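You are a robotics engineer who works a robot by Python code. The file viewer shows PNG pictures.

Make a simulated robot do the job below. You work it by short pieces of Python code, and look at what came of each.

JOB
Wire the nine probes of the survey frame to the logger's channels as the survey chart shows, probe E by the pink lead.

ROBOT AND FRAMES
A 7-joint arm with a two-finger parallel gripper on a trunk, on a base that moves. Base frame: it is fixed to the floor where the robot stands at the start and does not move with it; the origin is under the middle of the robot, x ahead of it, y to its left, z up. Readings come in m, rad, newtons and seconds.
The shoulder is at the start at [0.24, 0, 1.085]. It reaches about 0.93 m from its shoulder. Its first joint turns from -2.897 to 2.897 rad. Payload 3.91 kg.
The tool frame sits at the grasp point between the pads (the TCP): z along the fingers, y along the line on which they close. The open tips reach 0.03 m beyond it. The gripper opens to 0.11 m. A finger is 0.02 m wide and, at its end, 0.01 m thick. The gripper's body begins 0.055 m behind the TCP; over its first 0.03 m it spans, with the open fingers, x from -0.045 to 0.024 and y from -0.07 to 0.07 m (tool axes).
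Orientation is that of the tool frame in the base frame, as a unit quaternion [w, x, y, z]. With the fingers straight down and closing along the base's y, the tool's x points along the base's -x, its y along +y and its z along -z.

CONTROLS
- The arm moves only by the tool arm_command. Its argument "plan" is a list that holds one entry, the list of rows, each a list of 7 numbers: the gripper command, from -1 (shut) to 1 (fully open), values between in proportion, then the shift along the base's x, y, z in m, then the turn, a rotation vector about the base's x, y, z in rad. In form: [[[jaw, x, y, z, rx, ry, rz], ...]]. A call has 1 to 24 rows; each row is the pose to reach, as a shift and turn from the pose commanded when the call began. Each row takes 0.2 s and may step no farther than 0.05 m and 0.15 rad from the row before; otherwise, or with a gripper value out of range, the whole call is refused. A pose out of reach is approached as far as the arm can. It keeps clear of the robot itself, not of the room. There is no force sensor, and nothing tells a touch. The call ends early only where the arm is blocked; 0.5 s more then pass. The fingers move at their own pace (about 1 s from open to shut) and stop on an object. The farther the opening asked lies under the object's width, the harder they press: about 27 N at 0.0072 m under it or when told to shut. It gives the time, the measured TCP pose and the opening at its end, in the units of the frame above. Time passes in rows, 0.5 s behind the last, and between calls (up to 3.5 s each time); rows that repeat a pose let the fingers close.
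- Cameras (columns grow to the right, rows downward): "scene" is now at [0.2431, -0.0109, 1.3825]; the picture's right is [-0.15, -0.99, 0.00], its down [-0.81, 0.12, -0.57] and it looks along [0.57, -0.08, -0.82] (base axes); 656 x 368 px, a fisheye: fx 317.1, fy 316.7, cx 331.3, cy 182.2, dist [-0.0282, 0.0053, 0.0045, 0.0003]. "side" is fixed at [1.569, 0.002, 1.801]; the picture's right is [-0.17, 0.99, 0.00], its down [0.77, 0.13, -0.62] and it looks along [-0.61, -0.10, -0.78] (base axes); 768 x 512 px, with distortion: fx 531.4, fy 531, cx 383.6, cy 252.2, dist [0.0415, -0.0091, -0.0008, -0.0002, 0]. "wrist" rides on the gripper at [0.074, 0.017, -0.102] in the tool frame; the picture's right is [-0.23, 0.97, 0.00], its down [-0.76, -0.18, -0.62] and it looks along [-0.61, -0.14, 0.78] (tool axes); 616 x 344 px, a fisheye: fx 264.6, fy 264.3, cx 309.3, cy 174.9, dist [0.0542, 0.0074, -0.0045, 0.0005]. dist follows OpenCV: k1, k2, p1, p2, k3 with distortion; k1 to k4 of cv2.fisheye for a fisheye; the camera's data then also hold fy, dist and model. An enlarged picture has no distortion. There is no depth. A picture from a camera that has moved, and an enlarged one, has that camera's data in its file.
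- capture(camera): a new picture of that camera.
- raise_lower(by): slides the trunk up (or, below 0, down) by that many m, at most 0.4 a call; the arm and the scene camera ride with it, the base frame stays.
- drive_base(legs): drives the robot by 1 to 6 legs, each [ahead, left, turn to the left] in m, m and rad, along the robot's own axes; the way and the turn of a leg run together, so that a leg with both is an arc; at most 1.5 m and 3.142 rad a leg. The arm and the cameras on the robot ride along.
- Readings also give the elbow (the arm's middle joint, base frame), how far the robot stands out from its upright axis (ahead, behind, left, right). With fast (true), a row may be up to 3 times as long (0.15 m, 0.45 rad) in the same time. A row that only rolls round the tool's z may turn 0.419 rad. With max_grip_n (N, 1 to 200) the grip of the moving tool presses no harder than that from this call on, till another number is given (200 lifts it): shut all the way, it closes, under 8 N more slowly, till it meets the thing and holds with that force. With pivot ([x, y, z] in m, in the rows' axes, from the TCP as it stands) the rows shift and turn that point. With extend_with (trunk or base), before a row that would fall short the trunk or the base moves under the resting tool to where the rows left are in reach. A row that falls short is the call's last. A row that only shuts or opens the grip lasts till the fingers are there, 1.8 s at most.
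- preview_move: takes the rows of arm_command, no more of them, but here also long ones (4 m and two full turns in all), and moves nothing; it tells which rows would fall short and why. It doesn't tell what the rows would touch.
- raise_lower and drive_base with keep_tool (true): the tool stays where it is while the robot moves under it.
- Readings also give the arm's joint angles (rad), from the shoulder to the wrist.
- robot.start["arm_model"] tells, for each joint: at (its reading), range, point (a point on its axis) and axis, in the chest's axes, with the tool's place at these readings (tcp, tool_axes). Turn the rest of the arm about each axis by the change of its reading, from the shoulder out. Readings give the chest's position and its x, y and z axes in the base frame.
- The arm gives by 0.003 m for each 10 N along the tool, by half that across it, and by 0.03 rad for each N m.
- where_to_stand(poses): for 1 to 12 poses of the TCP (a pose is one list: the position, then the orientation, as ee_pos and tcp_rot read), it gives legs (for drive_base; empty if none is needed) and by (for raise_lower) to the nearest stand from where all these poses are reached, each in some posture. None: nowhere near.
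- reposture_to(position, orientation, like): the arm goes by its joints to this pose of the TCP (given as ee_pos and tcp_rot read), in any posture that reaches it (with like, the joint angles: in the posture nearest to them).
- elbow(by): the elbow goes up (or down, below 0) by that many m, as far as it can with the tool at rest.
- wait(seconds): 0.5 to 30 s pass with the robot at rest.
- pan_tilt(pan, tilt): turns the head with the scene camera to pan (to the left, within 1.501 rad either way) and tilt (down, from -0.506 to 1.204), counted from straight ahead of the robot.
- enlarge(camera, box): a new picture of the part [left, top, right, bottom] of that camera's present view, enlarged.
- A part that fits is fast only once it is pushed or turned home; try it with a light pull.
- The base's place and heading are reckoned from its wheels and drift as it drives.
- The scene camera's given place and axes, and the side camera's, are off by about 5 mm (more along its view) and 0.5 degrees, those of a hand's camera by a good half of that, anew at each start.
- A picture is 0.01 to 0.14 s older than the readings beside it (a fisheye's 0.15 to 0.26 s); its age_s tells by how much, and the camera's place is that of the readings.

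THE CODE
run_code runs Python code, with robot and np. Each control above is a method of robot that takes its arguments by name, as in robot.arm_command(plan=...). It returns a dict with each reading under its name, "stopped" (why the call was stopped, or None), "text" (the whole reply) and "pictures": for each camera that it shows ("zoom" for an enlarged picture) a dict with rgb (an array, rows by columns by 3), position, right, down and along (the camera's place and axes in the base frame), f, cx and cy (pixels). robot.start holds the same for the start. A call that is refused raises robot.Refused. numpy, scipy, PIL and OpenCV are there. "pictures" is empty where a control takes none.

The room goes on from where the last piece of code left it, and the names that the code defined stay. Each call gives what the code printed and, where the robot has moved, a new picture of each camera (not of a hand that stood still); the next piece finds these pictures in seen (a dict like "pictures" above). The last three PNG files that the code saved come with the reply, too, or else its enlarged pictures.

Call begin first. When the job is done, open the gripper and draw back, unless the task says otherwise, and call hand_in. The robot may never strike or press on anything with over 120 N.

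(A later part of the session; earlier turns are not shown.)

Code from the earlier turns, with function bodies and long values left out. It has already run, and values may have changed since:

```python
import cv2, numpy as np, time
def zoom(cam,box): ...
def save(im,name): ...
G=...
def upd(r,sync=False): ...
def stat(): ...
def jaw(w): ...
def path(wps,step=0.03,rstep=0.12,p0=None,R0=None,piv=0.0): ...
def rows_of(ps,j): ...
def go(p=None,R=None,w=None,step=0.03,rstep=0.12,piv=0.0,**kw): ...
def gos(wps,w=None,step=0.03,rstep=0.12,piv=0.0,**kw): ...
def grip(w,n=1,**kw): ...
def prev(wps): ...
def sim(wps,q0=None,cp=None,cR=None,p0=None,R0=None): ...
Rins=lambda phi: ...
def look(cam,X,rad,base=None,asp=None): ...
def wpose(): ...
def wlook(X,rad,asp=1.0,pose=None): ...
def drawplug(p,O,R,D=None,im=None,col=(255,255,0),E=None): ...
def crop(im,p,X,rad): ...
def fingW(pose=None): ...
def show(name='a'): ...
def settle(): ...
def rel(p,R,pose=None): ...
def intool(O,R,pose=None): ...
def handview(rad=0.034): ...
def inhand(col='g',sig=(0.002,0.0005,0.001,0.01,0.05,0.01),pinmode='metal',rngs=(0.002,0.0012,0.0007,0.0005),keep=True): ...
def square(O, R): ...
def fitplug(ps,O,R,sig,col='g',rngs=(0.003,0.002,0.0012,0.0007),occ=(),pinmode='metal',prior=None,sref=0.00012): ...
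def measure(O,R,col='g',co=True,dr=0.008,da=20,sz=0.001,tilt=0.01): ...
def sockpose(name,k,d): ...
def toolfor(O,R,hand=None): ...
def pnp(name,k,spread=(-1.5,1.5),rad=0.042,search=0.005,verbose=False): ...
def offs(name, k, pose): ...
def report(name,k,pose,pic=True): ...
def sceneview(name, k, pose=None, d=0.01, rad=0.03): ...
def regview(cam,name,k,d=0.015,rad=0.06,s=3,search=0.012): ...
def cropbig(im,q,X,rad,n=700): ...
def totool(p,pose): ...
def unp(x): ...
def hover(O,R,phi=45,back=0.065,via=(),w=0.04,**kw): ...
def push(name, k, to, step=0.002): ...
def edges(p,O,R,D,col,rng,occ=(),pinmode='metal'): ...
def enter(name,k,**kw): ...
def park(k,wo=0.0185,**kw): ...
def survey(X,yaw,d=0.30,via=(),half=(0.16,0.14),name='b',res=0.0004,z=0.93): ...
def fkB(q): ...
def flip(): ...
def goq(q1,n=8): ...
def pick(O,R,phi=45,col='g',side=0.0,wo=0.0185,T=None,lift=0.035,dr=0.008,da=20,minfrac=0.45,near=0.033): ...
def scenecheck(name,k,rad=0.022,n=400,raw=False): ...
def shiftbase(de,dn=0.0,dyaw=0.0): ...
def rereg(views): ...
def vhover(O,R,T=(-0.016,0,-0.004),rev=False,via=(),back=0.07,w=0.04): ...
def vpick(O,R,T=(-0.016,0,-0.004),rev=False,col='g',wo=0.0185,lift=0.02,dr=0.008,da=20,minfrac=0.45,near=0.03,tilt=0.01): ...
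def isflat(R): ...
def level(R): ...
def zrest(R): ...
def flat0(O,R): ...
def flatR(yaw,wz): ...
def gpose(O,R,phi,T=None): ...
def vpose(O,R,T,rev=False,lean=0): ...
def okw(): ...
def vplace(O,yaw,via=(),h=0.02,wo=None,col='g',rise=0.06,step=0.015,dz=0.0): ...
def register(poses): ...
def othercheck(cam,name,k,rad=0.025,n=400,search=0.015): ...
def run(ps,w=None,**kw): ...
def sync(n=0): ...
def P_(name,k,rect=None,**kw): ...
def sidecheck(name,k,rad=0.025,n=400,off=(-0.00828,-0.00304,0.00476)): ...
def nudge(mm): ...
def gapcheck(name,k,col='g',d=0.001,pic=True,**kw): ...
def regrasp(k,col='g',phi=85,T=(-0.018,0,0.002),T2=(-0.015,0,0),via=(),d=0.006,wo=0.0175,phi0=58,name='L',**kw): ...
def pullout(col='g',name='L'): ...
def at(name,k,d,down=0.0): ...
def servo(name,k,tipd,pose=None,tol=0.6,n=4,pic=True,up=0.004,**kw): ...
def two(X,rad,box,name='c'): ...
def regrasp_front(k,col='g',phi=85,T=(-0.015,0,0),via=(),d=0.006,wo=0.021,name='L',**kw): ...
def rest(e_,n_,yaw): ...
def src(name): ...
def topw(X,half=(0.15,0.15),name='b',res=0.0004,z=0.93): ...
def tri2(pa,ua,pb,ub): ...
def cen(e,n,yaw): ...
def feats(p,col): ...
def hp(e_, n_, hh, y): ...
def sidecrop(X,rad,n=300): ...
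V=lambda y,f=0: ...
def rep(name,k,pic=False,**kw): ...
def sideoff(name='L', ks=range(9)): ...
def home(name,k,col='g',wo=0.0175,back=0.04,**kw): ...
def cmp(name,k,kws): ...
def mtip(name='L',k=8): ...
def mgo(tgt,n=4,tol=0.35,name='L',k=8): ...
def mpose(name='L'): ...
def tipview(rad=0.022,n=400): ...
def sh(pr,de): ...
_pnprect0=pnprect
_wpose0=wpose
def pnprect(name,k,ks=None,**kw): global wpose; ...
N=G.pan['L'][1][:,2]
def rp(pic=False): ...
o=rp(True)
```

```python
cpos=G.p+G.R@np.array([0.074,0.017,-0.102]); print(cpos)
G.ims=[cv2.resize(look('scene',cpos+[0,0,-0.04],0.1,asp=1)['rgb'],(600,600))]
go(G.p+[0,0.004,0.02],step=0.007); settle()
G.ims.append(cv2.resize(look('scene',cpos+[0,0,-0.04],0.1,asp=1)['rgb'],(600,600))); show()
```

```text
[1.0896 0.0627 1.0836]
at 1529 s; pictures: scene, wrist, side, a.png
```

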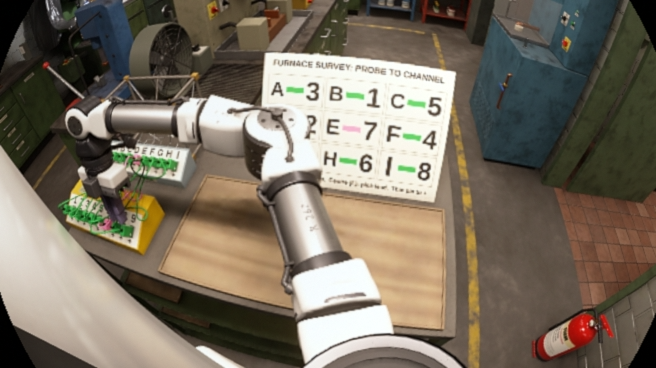

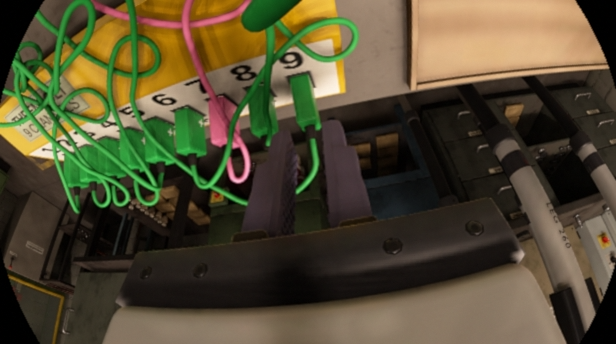

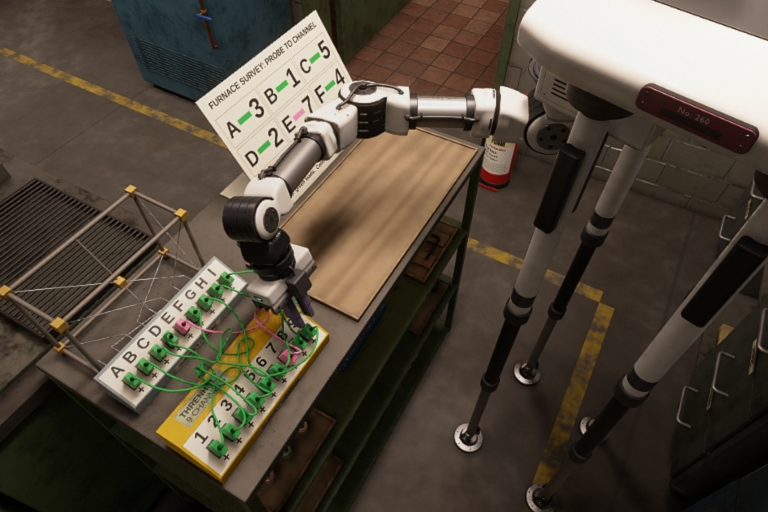

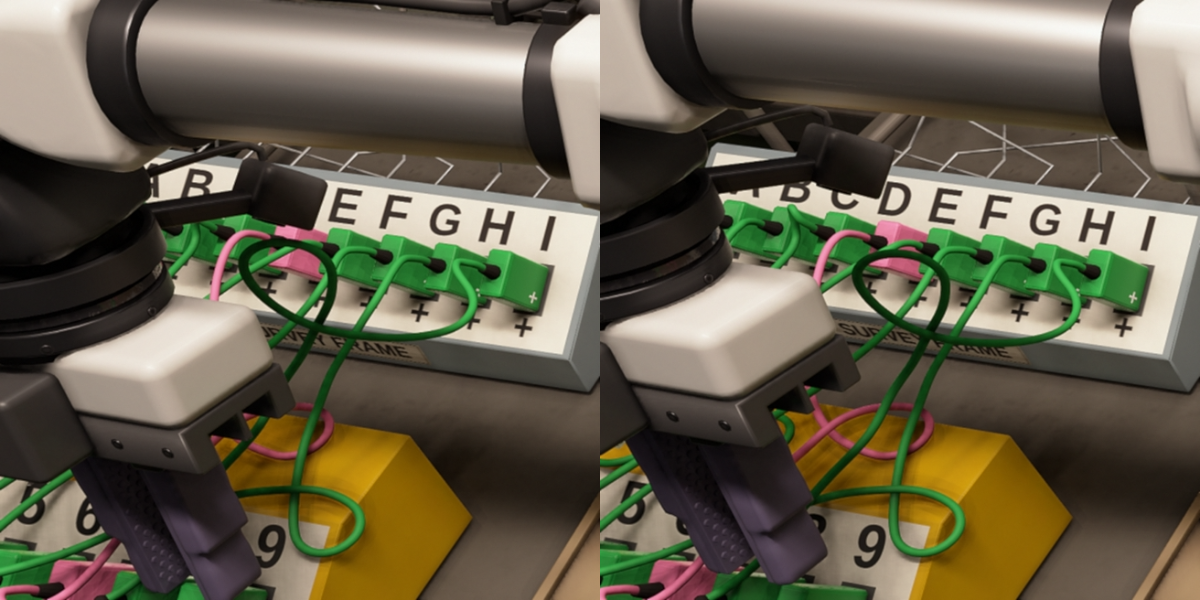

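```python
go(G.p+[0,0.01,0.03],step=0.01); go(G.p+[0,0.015,0.04],w=0.09,step=0.015); settle(); stat()
res={}; tiles=[]
def chk(name,ks):
    for kk in ks:
        G.ims=[]
        try:
            rect=[j for j in range(max(0,min(kk-1,6)),max(0,min(kk-1,6))+3)]
            g=gapcheck(name,kk,'p' if (name,kk) in (('L',6),('F',4)) else 'g',0.0005,rect=rect); res[(name,kk)]=g
            tiles.append(cv2.resize(G.ims[-1],(330,330),interpolation=cv2.INTER_AREA))
        except Exception as ex:
            print(name,kk,'fail',ex); tiles.append(cv2.resize(wlook(sockpose(name,kk,0.012)[0],0.03)['rgb'],(330,330),interpolation=cv2.INTER_AREA))
w=[([1.12,0.165,1.11],Rins(58))]; print(prev(w))
gos(w); settle(); chk('L',(8,7,6))
w=[([1.21,0.165,1.12],Rins(58))]; t=prev(w); print(t)
if t.startswith('every'): gos(w); settle()
chk('L',(5,4,3))
w=[([1.30,0.165,1.12],Rins(58))]; t=prev(w); print(t); sim(w)
G.ims=[]
while len(tiles)<6: tiles.append(np.zeros_like(tiles[0]))
save(np.vstack([np.hstack(tiles[:3]),np.hstack(tiles[3:6])]),'a')
```

```text
t 1531.4 p [1.1093 0.1908 1.1013] err_mm [1.4 0.1 5.4] rot_deg [-0.36  0.11 -0.05] w 0.09 q [-0.68  1.7  -1.38  1.36  1.93 -1.71 -1.29] elb [0.75 0.09 1.22] chestz 1.165
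every row is in reach
L 8 gap -0.17 mm sd 0.17 good 42 / 86
L 7 gap -0.14 mm sd 0.17 good 51 / 86
L 6 gap -0.10 mm sd 0.16 good 44 / 81
every row is in reach
L 5 gap 0.12 mm sd 0.18 good 55 / 88
L 4 gap -0.32 mm sd 0.18 good 42 / 86
L 3 gap -0.14 mm sd 0.16 good 59 / 83
would fall short: row 1 (row 1: the arm is stretched; short by 0.06 m and 0.0 rad; no clear posture reaches the last pose from here; it does with the base 0.141 m ahead and 0.141 to the left; with extend_with the robot looks for a place from which the rows are in reach)
[1.3   0.165 1.12 ] q [-1.29  1.8  -1.58  0.42  1.71 -1.78 -1.68] err 0.0511 elb [0.9  0.25 1.25] wr [1.25 0.18 1.32]
at 1536 s; pictures: scene, wrist, side, a.png
```

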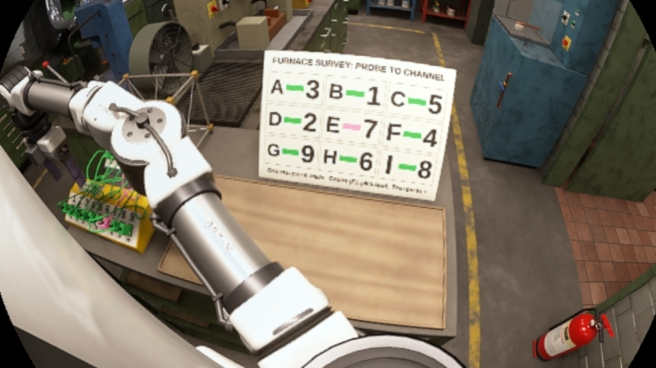

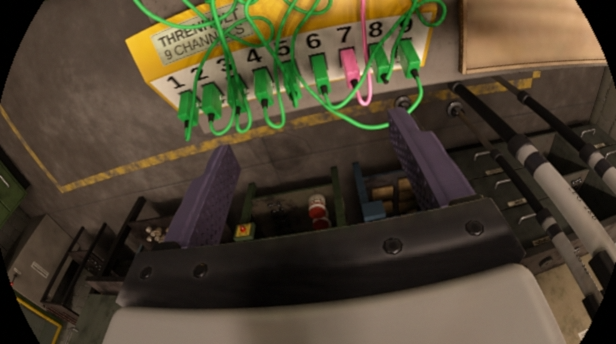

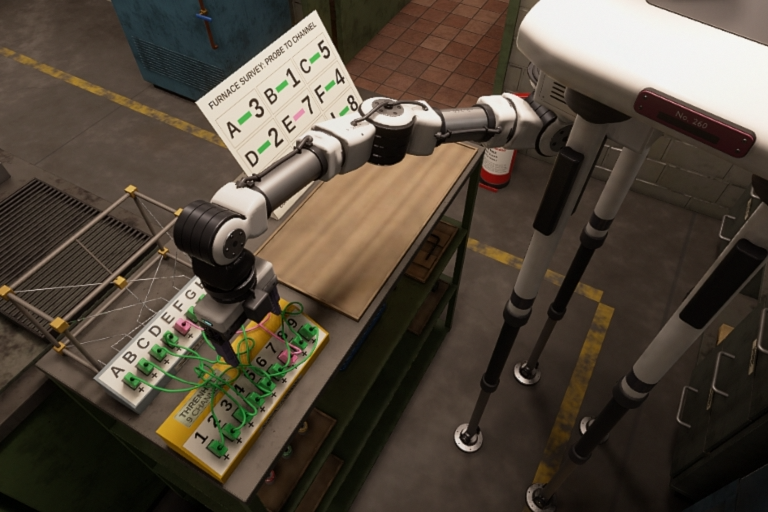

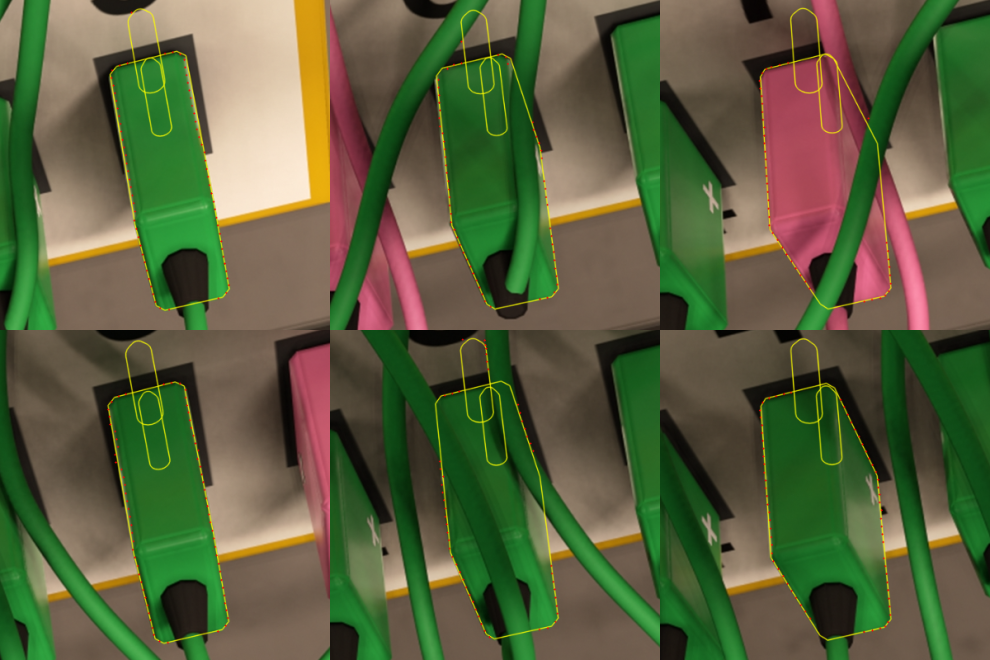

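```python
tiles=[]; chk('L',(2,1,0))
w=[([1.19,0.13,1.15],Rins(70)),([1.20,0.06,1.13],Rins(78))]; t=prev(w); print(t)
if t.startswith('every'): gos(w); settle()
chk('F',(0,1,2,3,4))
w=[([1.13,0.06,1.14],Rins(75))]; t=prev(w); print(t)
if t.startswith('every'): gos(w); settle()
chk('F',(5,6,7,8))
G.ims=[]
save(np.vstack([np.hstack(tiles[i:i+4]) for i in (0,4,8)]),'a')
```

```text
L 2 gap 0.22 mm sd 0.16 good 50 / 85
L 1 gap -0.11 mm sd 0.14 good 66 / 91
L 0 gap -0.18 mm sd 0.13 good 69 / 101
every row is in reach
F 0 gap 0.06 mm sd 0.24 good 72 / 96
F 1 gap 0.03 mm sd 0.28 good 65 / 88
F 2 gap 0.54 mm sd 0.33 good 62 / 75
F 3 gap -0.21 mm sd 0.37 good 74 / 80
F 4 gap -0.11 mm sd 0.43 good 73 / 82
every row is in reach
F 5 gap -0.30 mm sd 0.36 good 74 / 86
F 6 gap -0.88 mm sd 0.41 good 64 / 85
F 7 gap 1.08 mm sd 0.44 good 48 / 85
F 8 gap -0.23 mm sd 0.43 good 59 / 87
at 1540 s; pictures: scene, wrist, side, a.png
```

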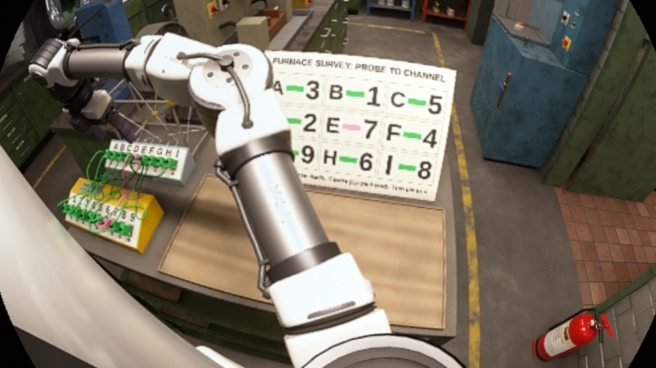

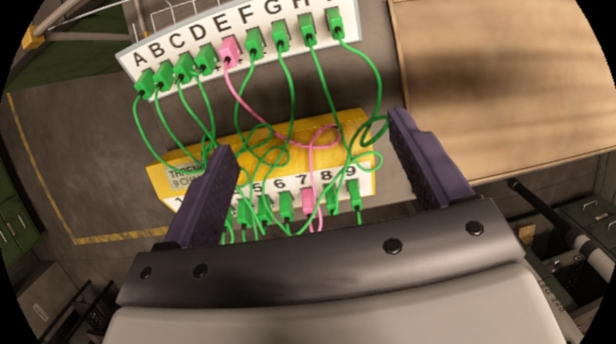

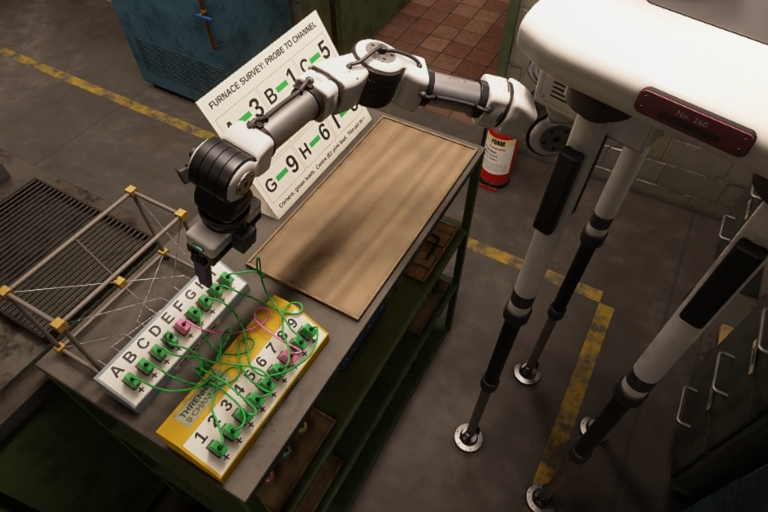

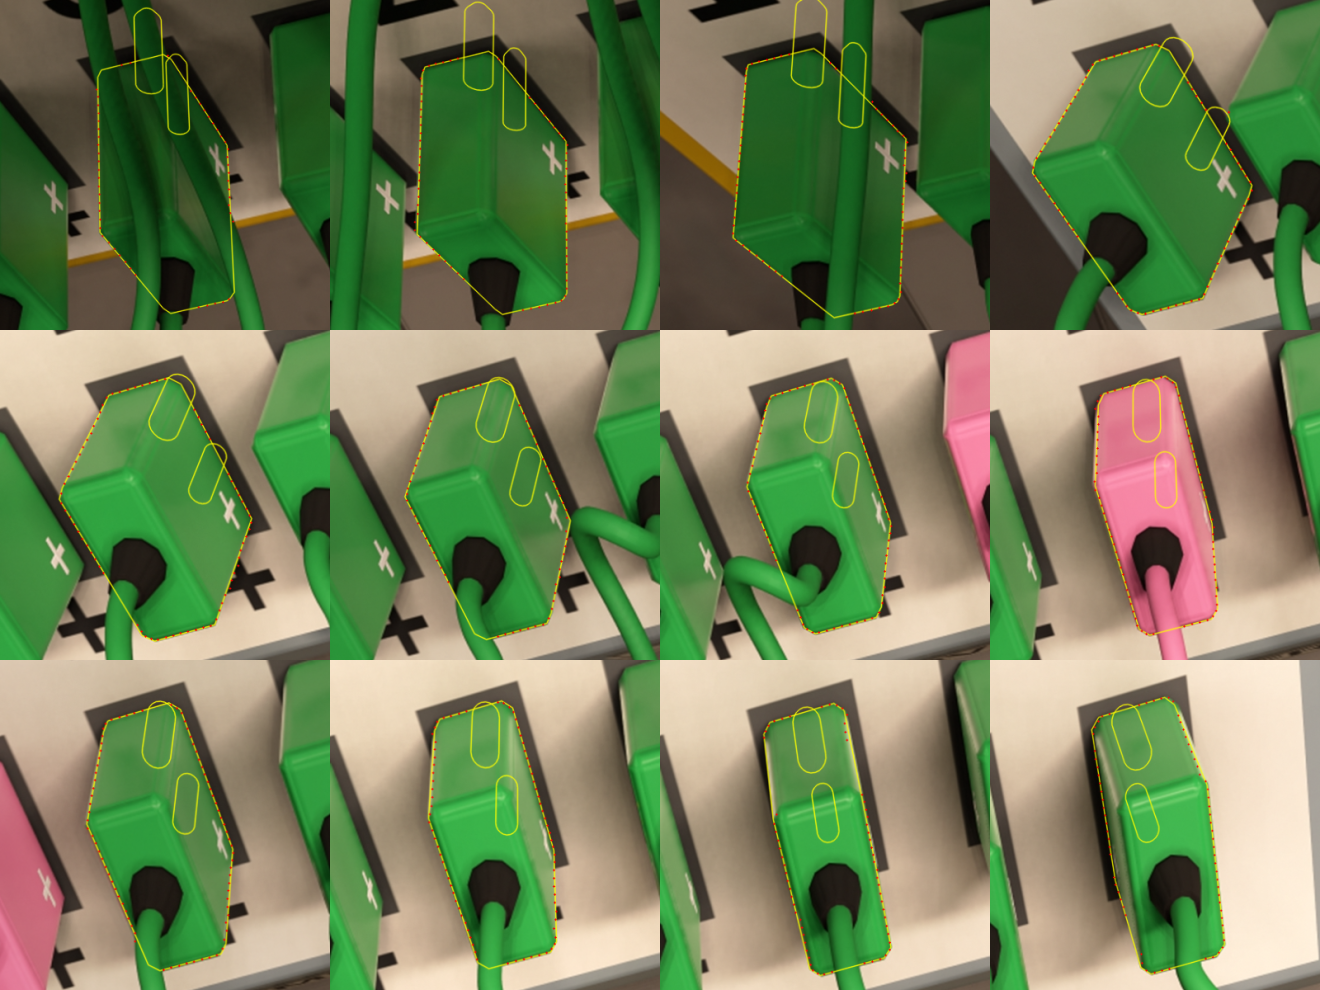

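```python
tiles=[]
for pos,Rr,ks in (([1.22,0.05,1.115],Rins(82),(5,6,7,8)),([1.13,0.05,1.125],Rins(82),(1,2,3)),([1.03,0.04,1.08],Rins(85),(4,5,6,7,8))):
    w=[([G.p[0],0.06,1.14],G.R),([pos[0],0.06,1.14],Rr),(pos,Rr)]; t=prev(w); print(t)
    if t.startswith('every'): gos(w); settle(); chk('F',ks)
G.ims=[]
while len(tiles)<12: tiles.append(np.zeros_like(tiles[0]))
save(np.vstack([np.hstack(tiles[i:i+4]) for i in (0,4,8)]),'a')
```

```text
every row is in reach
F 5 gap 0.67 mm sd 0.45 good 58 / 75
F 6 gap -0.23 mm sd 0.38 good 70 / 80
F 7 gap 1.01 mm sd 0.32 good 66 / 80
F 8 gap 0.00 mm sd 0.26 good 71 / 97
every row is in reach
F 1 gap -0.36 mm sd 0.22 good 52 / 103
F 2 gap -0.01 mm sd 0.25 good 53 / 97
F 3 gap -0.49 mm sd 0.28 good 65 / 88
every row is in reach
F 4 gap -0.25 mm sd 0.18 good 56 / 116
F 5 gap -0.57 mm sd 0.20 good 58 / 105
F 6 gap -0.90 mm sd 0.23 good 55 / 94
F 7 gap -0.24 mm sd 0.26 good 56 / 85
F 8 gap -0.74 mm sd 0.31 good 62 / 69
at 1546 s; pictures: scene, wrist, side, a.png
```

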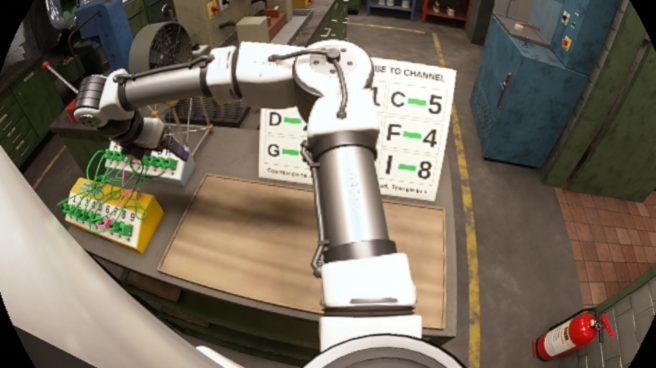

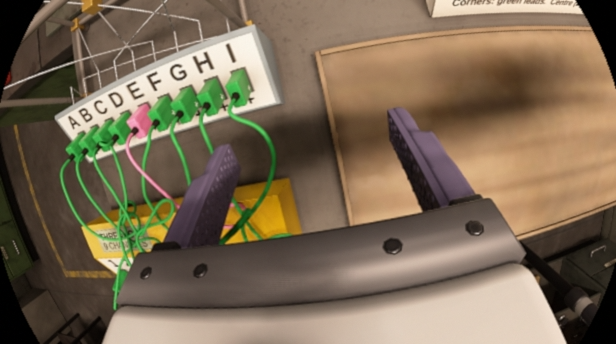

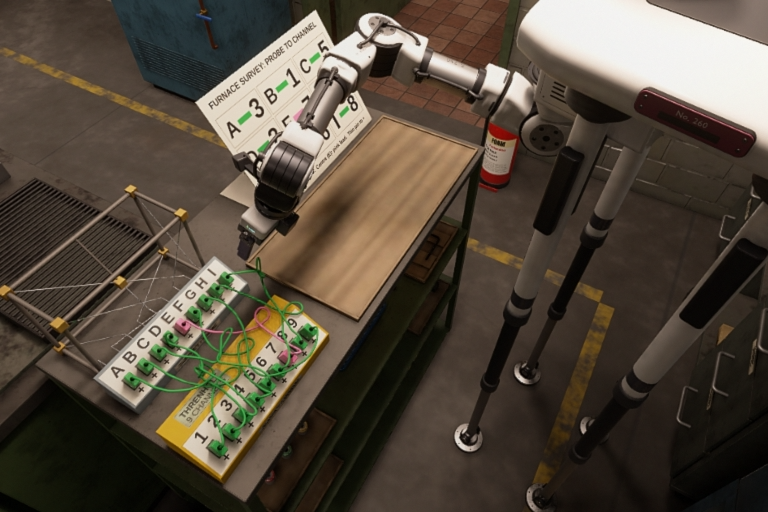

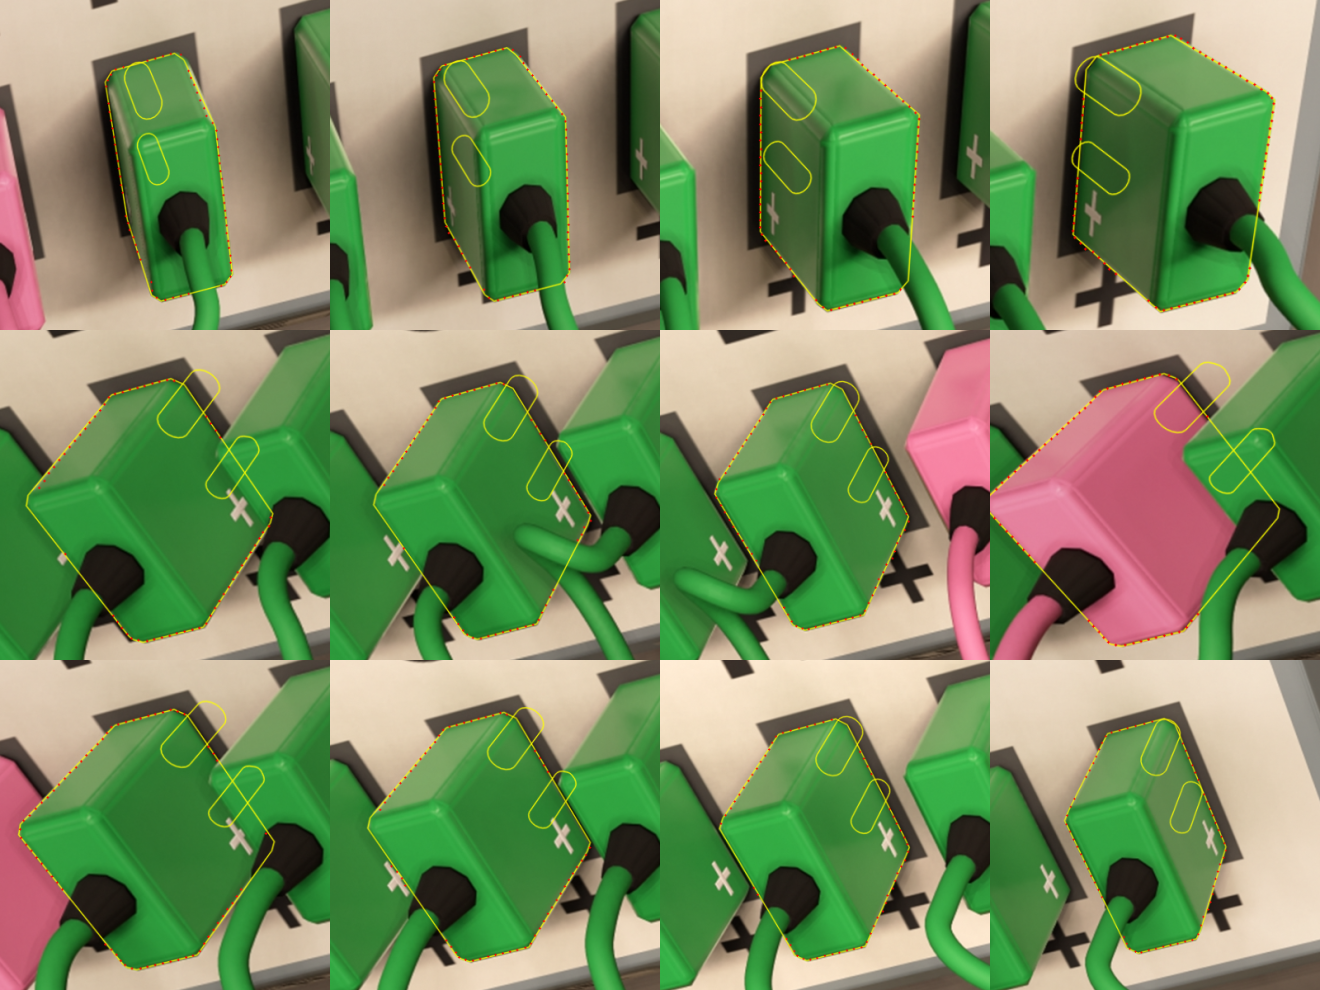

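```python
G.ims=[]
O,R=sockpose('F',7,0.001); p,Rt=gpose(O,R,85,(-0.015,0,0))
via=[([1.03,0.06,1.13],G.R),([p[0],0.05,1.13],Rt)]
print(prev(via+[(p,Rt)]))
gos(via+[(p-Rt[:,2]*0.07,Rt),(p-Rt[:,2]*0.045,Rt)],w=0.0175,step=0.015); settle(); stat()
for kk in (6,7,8): gapcheck('F',kk,'g',0.0005,rect=[6,7,8])
sidecrop(sockpose('F',7,0.04)[0]-G.soff,0.07,400); show()
```

```text
every row is in reach
t 1551.2 p [1.1251 0.0063 1.0415] err_mm [2.4 0.7 6.3] rot_deg [-0.38 -0.18 -0.47] w 0.0175 q [-0.7   1.77 -1.69  1.23  1.36 -1.57 -1.47] elb [0.76 0.1  1.23] chestz 1.166
F 6 gap -0.12 mm sd 0.36 good 50 / 59
F 7 gap 0.57 mm sd 0.34 good 41 / 68
F 8 gap -0.33 mm sd 0.32 good 49 / 78
at 1551 s; pictures: scene, wrist, side, a.png
```

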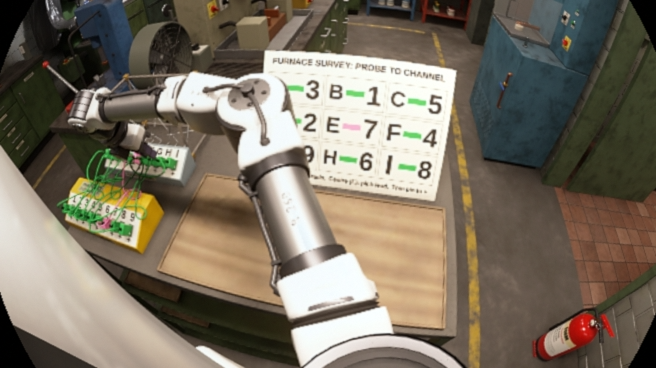

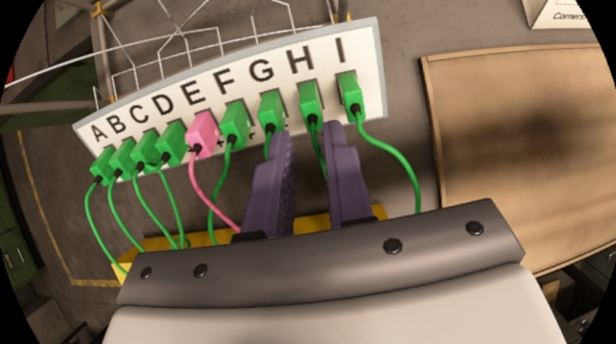

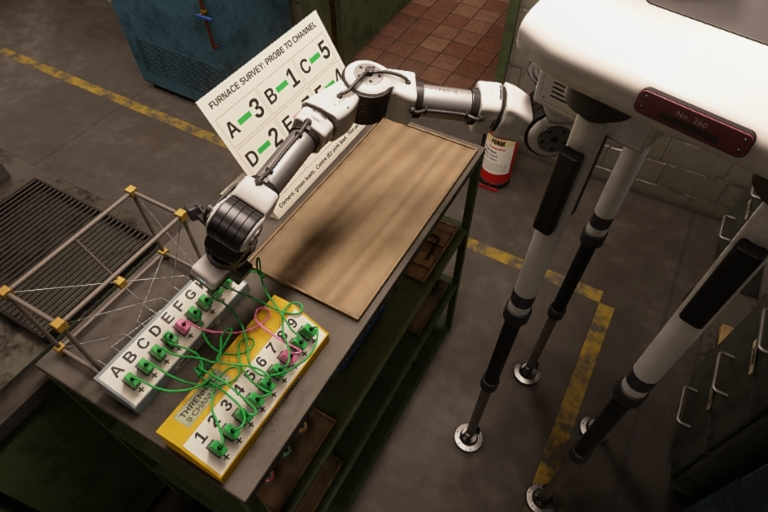

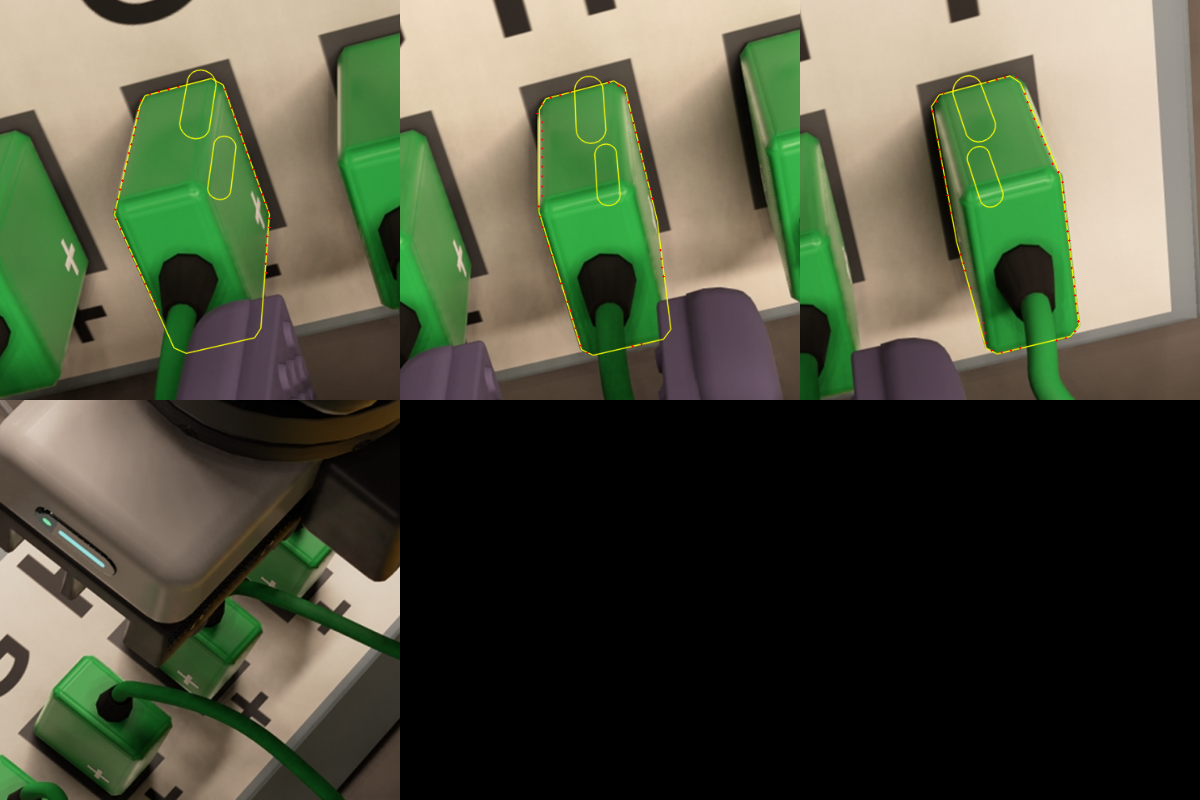

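```python
def reseat(name,k,col='g',rect=None,ds=(0.003,0.0055,0.0075,0.009)):
    N=G.pan[name][1][:,2]; kw=dict(rect=rect)
    regrasp(k,col,phi=85,T=(-0.015,0,0),phi0=85,d=0.0005,wo=0.0172,name=name,**kw)
    b=G.p.copy(); o0=rep(name,k,**kw); last=o0
    off=G.mp-G.p
    def rp():
        keep=G.p.copy(); G.p=G.mp-off; o=rep(name,k,**kw); G.p=keep; return o
    for d in ds:
        G.p=G.p.copy()
        r=robot.arm_command(plan=[rows_of(path([(b-N*d,G.R)],0.002,0.1),jaw(G.jw))]); G.p=b-N*d; upd(r); settle()
        if r['stopped']: print(r['text']); break
        print('push %.1f'%(d*1e3),end=' '); last=rp()
    moved=o0[2]-last[2]; print('moved in %.2f mm'%moved)
    r=robot.arm_command(plan=[rows_of(path([(b-N*(max(moved,0)*1e-3+0.001),G.R)],0.003,0.1),jaw(G.jw))]); G.p=b-N*(max(moved,0)*1e-3+0.001); upd(r); settle(); print('eased',end=' '); rp()
    grip(0.0168,2); go(G.p-G.R[:,2]*0.045,step=0.01); settle()
G.ims=[]
reseat('F',7,'g',[6,7,8])
for kk in (6,7,8): gapcheck('F',kk,'g',0.0005,rect=[6,7,8])
show()
```

```text
F 7 gap 0.40 mm sd 0.32 good 37 / 66
near [-0.94  0.82 -0.8 ]
near [-0.76 -0.87 -1.78]
near [ 0.8   0.6  -0.26]
around [-0.46  0.04 -0.11]
t 1560.5 p [ 1.1235 -0.0131  0.9939] err_mm [1.3 2.2 7.1] rot_deg [ 0.1  -0.07 -0.22] w 0.0121 q [-0.7   1.71 -1.73  1.2   1.33 -1.5  -1.5 ] elb [0.76 0.09 1.21] chestz 1.164
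hand [ 2.0023  0.     45.2114] 0.039839403519085076
tip [ -0.1   -0.06 -14.84] ang [0.  0.1 0.1] holes 50 rms 0.05 sd [0.08 0.05 0.16]
push 3.0 tip [ -0.07   0.03 -14.71] ang [-0.   0.2  0.2] holes 49 rms 0.05 sd [0.08 0.05 0.16]
push 5.5 tip [ -0.08   0.06 -14.73] ang [-0.   0.1  0.3] holes 50 rms 0.05 sd [0.08 0.05 0.15]
push 7.5 tip [ -0.12  -0.01 -14.82] ang [-0.1  0.   0.3] holes 49 rms 0.05 sd [0.08 0.05 0.16]
push 9.0 tip [ -0.07   0.07 -14.74] ang [-0.   0.1  0.2] holes 50 rms 0.05 sd [0.08 0.05 0.16]
moved in -0.10 mm
eased tip [ -0.05   0.07 -14.77] ang [-0.1  0.1  0.2] holes 50 rms 0.06 sd [0.08 0.05 0.16]
F 6 gap -0.36 mm sd 0.35 good 48 / 60
F 7 gap 0.39 mm sd 0.31 good 42 / 68
F 8 gap -0.28 mm sd 0.31 good 47 / 78
at 1569 s; pictures: scene, wrist, side, a.png
```

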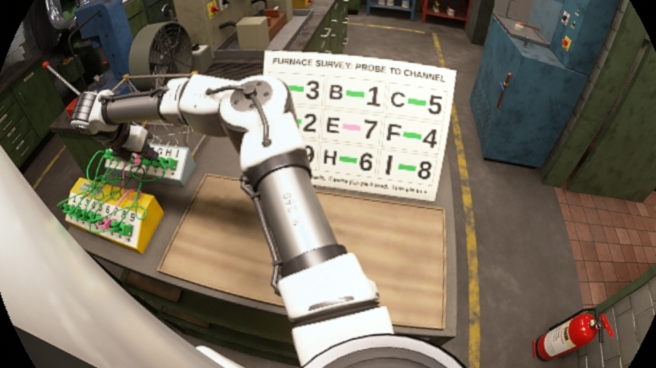

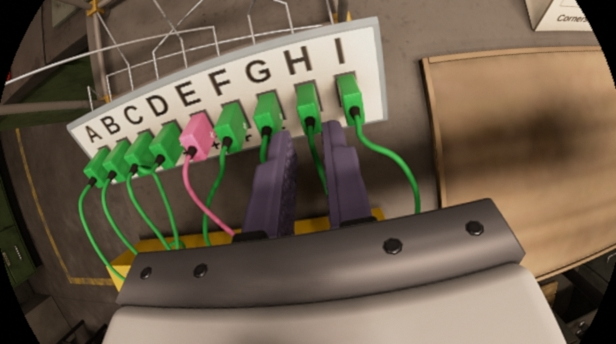

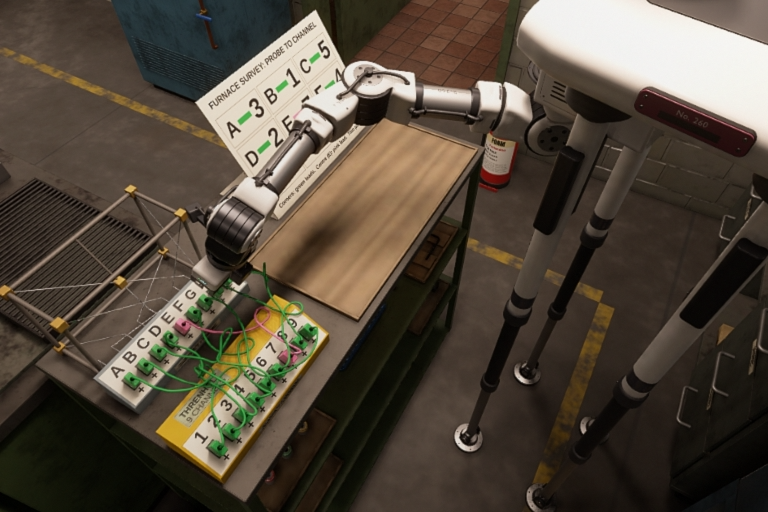

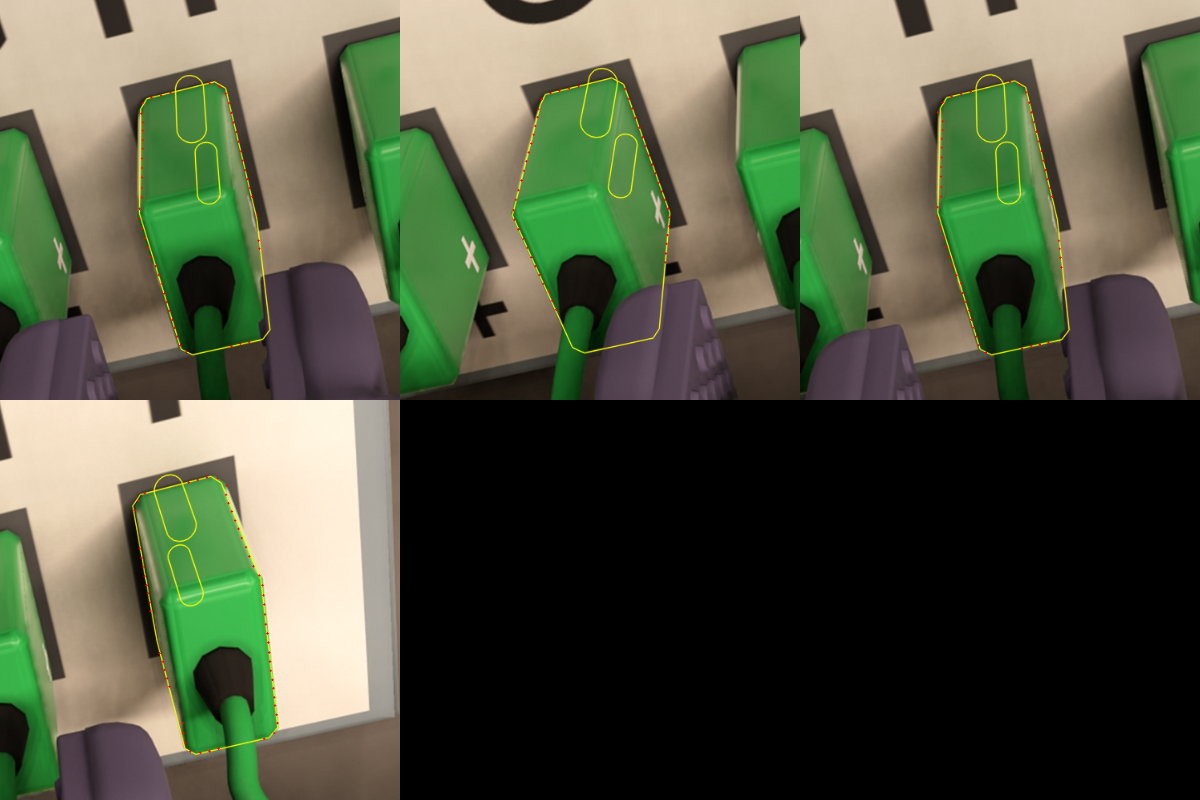

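```python
go(G.p-G.R[:,2]*0.03,step=0.012); go(G.p-G.R[:,2]*0.04+[0,0,0.03],w=0.09,step=0.015)
w=[([1.04,0.10,1.15],V(285,35)),([1.0,0.13,1.08],V(310,60)),([1.0,0.13,1.04],V(318,72))]
t=prev(w); print(t); sim(w)
if t.startswith('every'):
    gos(w); settle(); stat(); tiles=[]; G.ims=[]
    pose=P_('F',6,rect=[4,5,6,7,8]); print(G.pn['n'],(pose[0]-wpose()[0])*1e3)
    for kk in range(9):
        O,R=sockpose('F',kk,0.0005); p=wlook(O+R@[-0.012,0,0],0.034,pose=pose)
        O1,R1,I=fitplug(p,O,R,(0.004,0.0002,0.0002,0.005,0.008,0.005),'p' if kk==4 else 'g',occ=fingW(pose),rngs=(0.004,0.002,0.0012,0.0007))
        print('ABCDEFGHI'[kk],'gap %.2f sd %.2f'%((0.0005-I['x'][0])*1e3,I['sd'][0]*1e3),I['good'],I['tot'])
        tiles.append(cv2.resize(crop(drawplug(p,O1,R1,E=I['E'][0][0]),p,O+R@[-0.012,0,0],0.03),(330,330)))
    save(np.vstack([np.hstack(tiles[i:i+3]) for i in (0,3,6)]),'a')
    save(wlook(sockpose('F',6,0.015)[0],0.07,pose=pose)['rgb'],'b')
```

```text
every row is in reach
[1.04 0.1  1.15] q [-0.43  1.99 -1.48  1.84  1.4  -1.66 -1.4 ] err 0.0 elb [0.67 0.08 1.31] wr [1.01 0.21 1.32]
[1.   0.13 1.08] q [-0.23  1.97 -1.67  2.38  0.71 -1.41 -1.26] err 0.0 elb [0.61 0.07 1.3 ] wr [0.89 0.27 1.18]
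[1.   0.13 1.04] q [-0.23  1.89 -1.91  2.44  0.22 -1.39 -1.14] err 0.0 elb [0.6  0.06 1.26] wr [0.86 0.26 1.1 ]
t 1574.9 p [1.0032 0.1318 1.0487] err_mm [3.2 1.8 8.7] rot_deg [-0.13 -0.18 -0.13] w 0.09 q [-0.2   1.78 -1.85  2.44  0.2  -1.42 -1.26] elb [0.59 0.05 1.23] chestz 1.168
24 [-1.7305 -2.0123  1.2128]
A gap 0.18 sd 0.18 8 122
B gap -4.81 sd 0.17 10 117
C gap -3.22 sd 0.49 8 111
D gap 0.60 sd 0.52 4 107
E gap -1.49 sd 0.61 5 104
F gap -1.27 sd 0.27 4 97
G gap -1.25 sd 0.28 8 94
H gap -2.08 sd 0.30 9 94
I gap -0.76 sd 0.36 8 88
at 1575 s; pictures: scene, wrist, side, a.png, b.png
```

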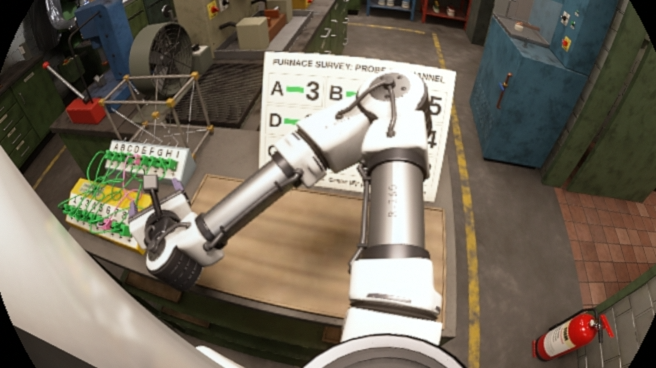

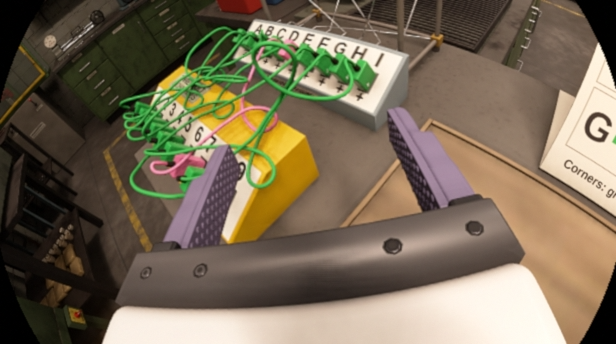

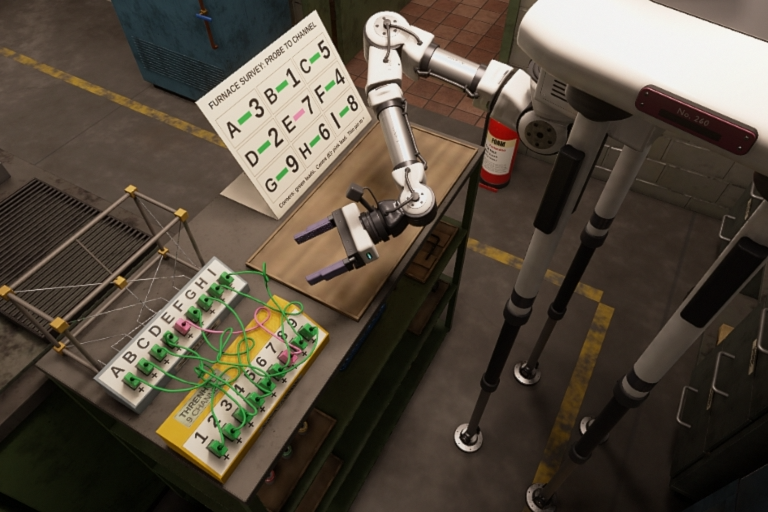

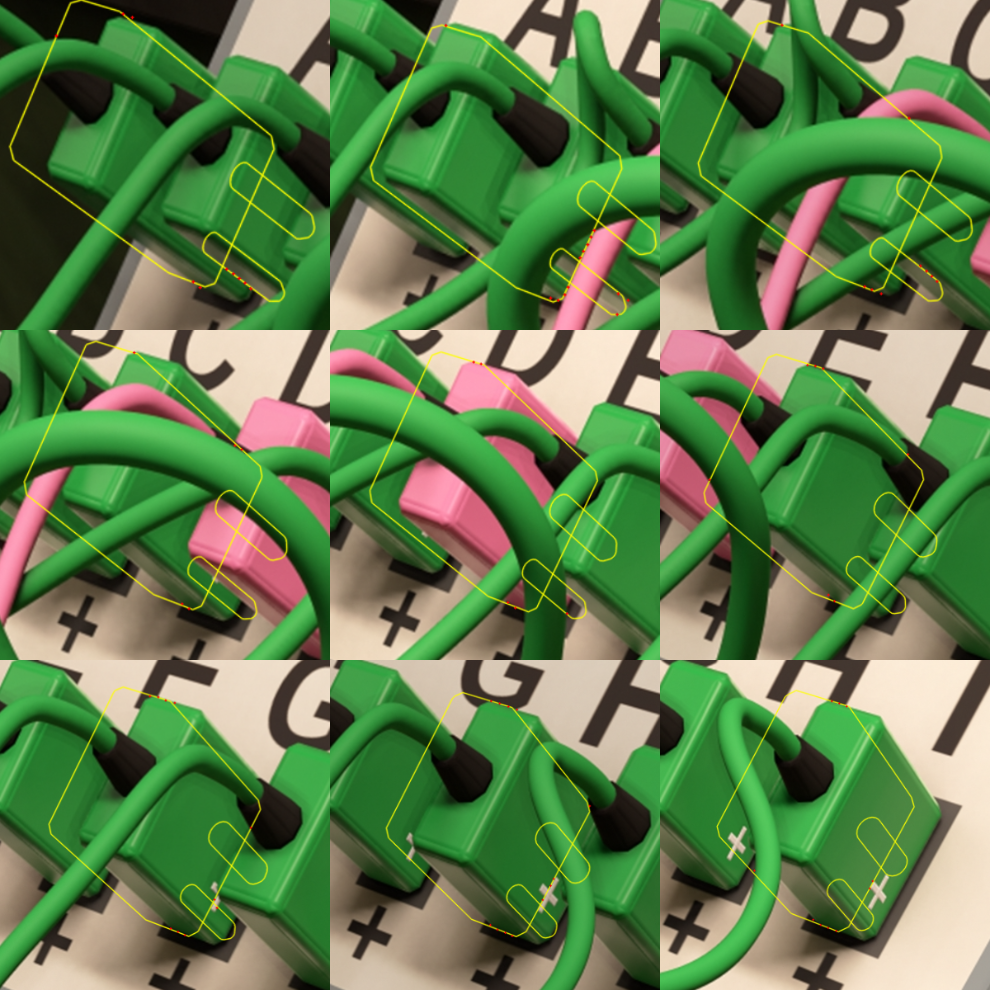

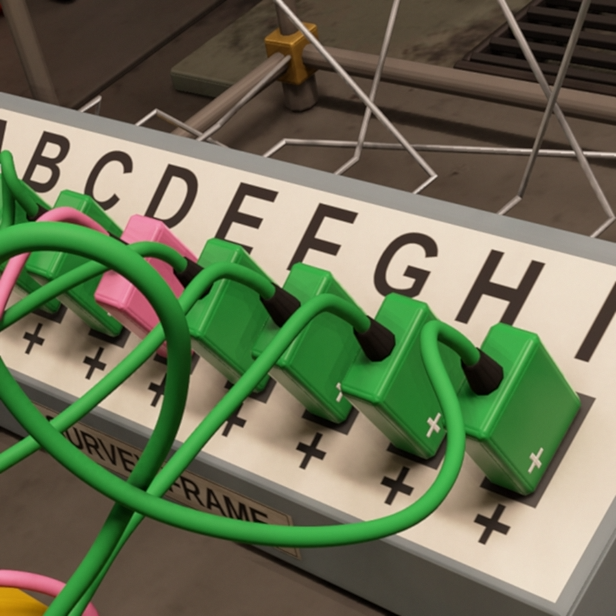

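```python
p0=_wpose0(); best=None
try:
    for dy in (-0.004,0,0.004):
        for dx in (-0.004,0,0.004):
            wpose=(lambda dx=dx,dy=dy:(p0[0]+p0[1][:,1]*dy+p0[1]@np.array([0.76,0.18,0.62])*dx,p0[1]))
            ps=_pnprect0('F',7,[6,7,8],rad=0.05)
            if ps is not None:
                print(dx,dy,G.pn['n'],((ps[0]-p0[0])*1e3).round(1))
                if best is None or G.pn['n']>best[1]: best=(ps,G.pn['n'])
finally: wpose=_wpose0
pose=best[0]; tiles=[]
for kk in range(3,9):
    O,R=sockpose('F',kk,0.0005); p=wlook(O+R@[-0.012,0,0],0.034,pose=pose)
    O1,R1,I=fitplug(p,O,R,(0.004,0.0002,0.0002,0.005,0.008,0.005),'p' if kk==4 else 'g',occ=fingW(pose),rngs=(0.003,0.002,0.0012,0.0007))
    print('ABCDEFGHI'[kk],'gap %.2f sd %.2f'%((0.0005-I['x'][0])*1e3,I['sd'][0]*1e3),I['good'],I['tot'])
    O,R=sockpose('F',kk,0.0)
    tiles.append(cv2.resize(crop(drawplug(p,O,R),p,O+R@[-0.012,0,0],0.03),(440,440)))
save(np.vstack([np.hstack(tiles[i:i+3]) for i in (0,3)]),'a')
```

```text
0 -0.004 17 [2.6 2.  2.1]
0.004 -0.004 43 [2.2 0.1 3.8]
0 0 21 [-1.1 -2.5  0.6]
0.004 0 42 [ 2.2 -0.3  3.5]
0 0.004 19 [-0.1 -4.7 -1.5]
0.004 0.004 22 [ 0.2 -4.5 -0.6]
D gap -0.03 sd 0.16 32 107
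E gap -0.80 sd 0.17 31 100
F gap -0.69 sd 0.20 23 98
G gap -0.59 sd 0.22 33 93
H gap -0.81 sd 0.25 27 92
I gap -0.28 sd 0.29 40 88
at 1575 s; pictures: a.png
```

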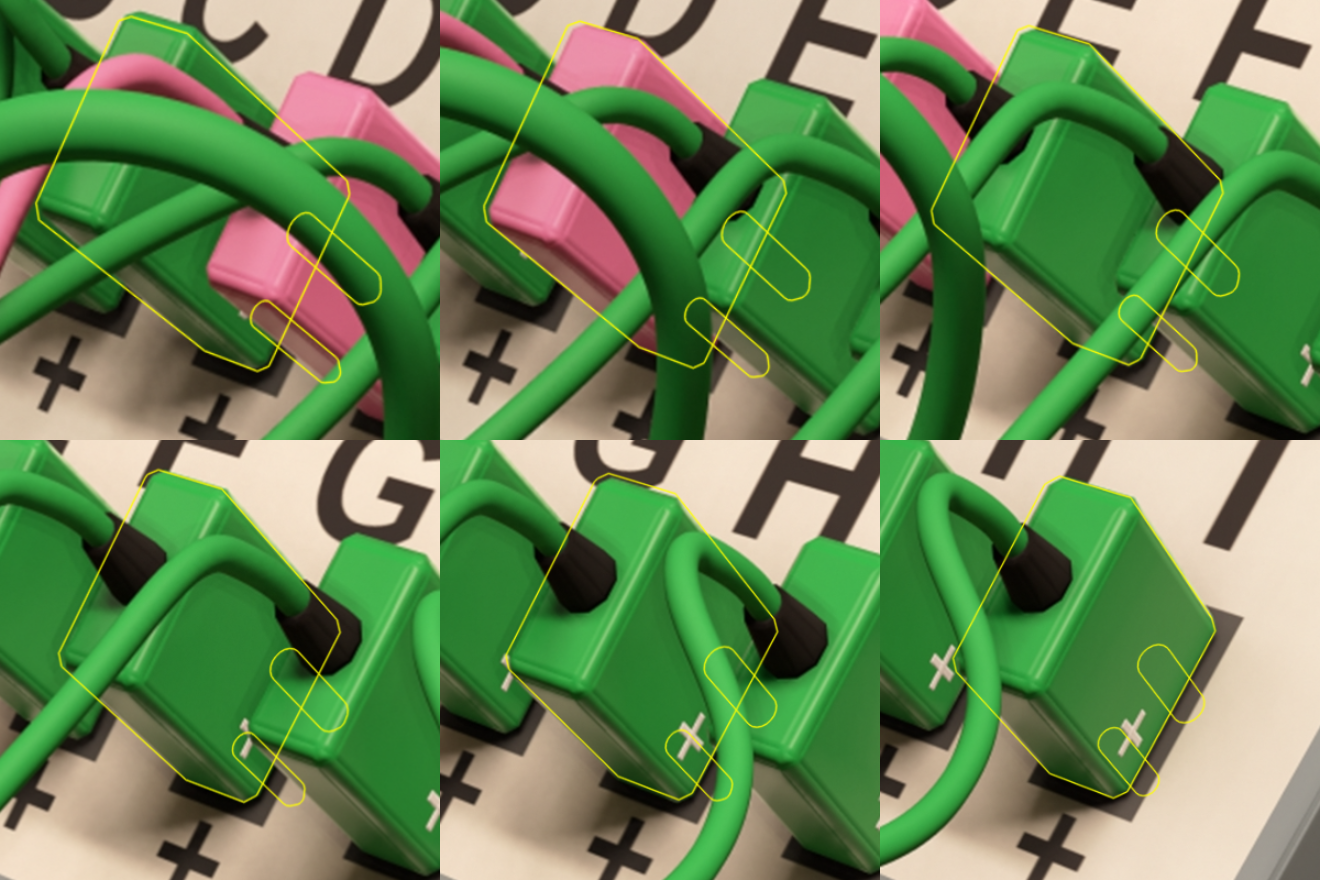

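```python
w=[([1.0,0.13,1.09],V(310,58)),([0.98,0.16,1.17],V(285,25)),([0.88,0.19,1.20],V(270,5))]
t=prev(w); print(t); sim(w)
if t.startswith('every'): gos(w,w=0.11); robot.wait(seconds=3); settle(); stat()
z=zoom('side',[80,235,350,495]); save(cv2.resize(z['rgb'],None,fx=1.6,fy=1.6,interpolation=cv2.INTER_CUBIC),'a')
z=zoom('side',[185,0,385,225]); save(z['rgb'],'b')
z=zoom('scene',[50,110,210,260]); save(cv2.resize(z['rgb'],None,fx=1.5,fy=1.5,interpolation=cv2.INTER_CUBIC),'c')
```

```text
every row is in reach
[1.   0.13 1.09] q [-0.21  1.87 -1.59  2.36  0.75 -1.46 -1.37] err 0.0 elb [0.6  0.06 1.27] wr [0.89 0.26 1.2 ]
[0.98 0.16 1.17] q [-0.35  1.93 -1.28  2.    1.59 -1.8  -1.32] err 0.0 elb [0.64 0.07 1.3 ] wr [0.96 0.24 1.36]
[0.88 0.19 1.2 ] q [-0.13  1.88 -1.06  2.07  2.02 -1.88 -1.08] err 0.0 elb [0.57 0.07 1.29] wr [0.88 0.21 1.4 ]
t 1581.6 p [0.8781 0.1923 1.2066] err_mm [-1.9  2.3  6.6] rot_deg [-0.21  0.14 -0.3 ] w 0.11 q [-0.12  1.92 -1.06  2.06  2.05 -1.87 -1.08] elb [0.56 0.07 1.3 ] chestz 1.166
at 1582 s; pictures: scene, wrist, side, a.png, b.png, c.png
```

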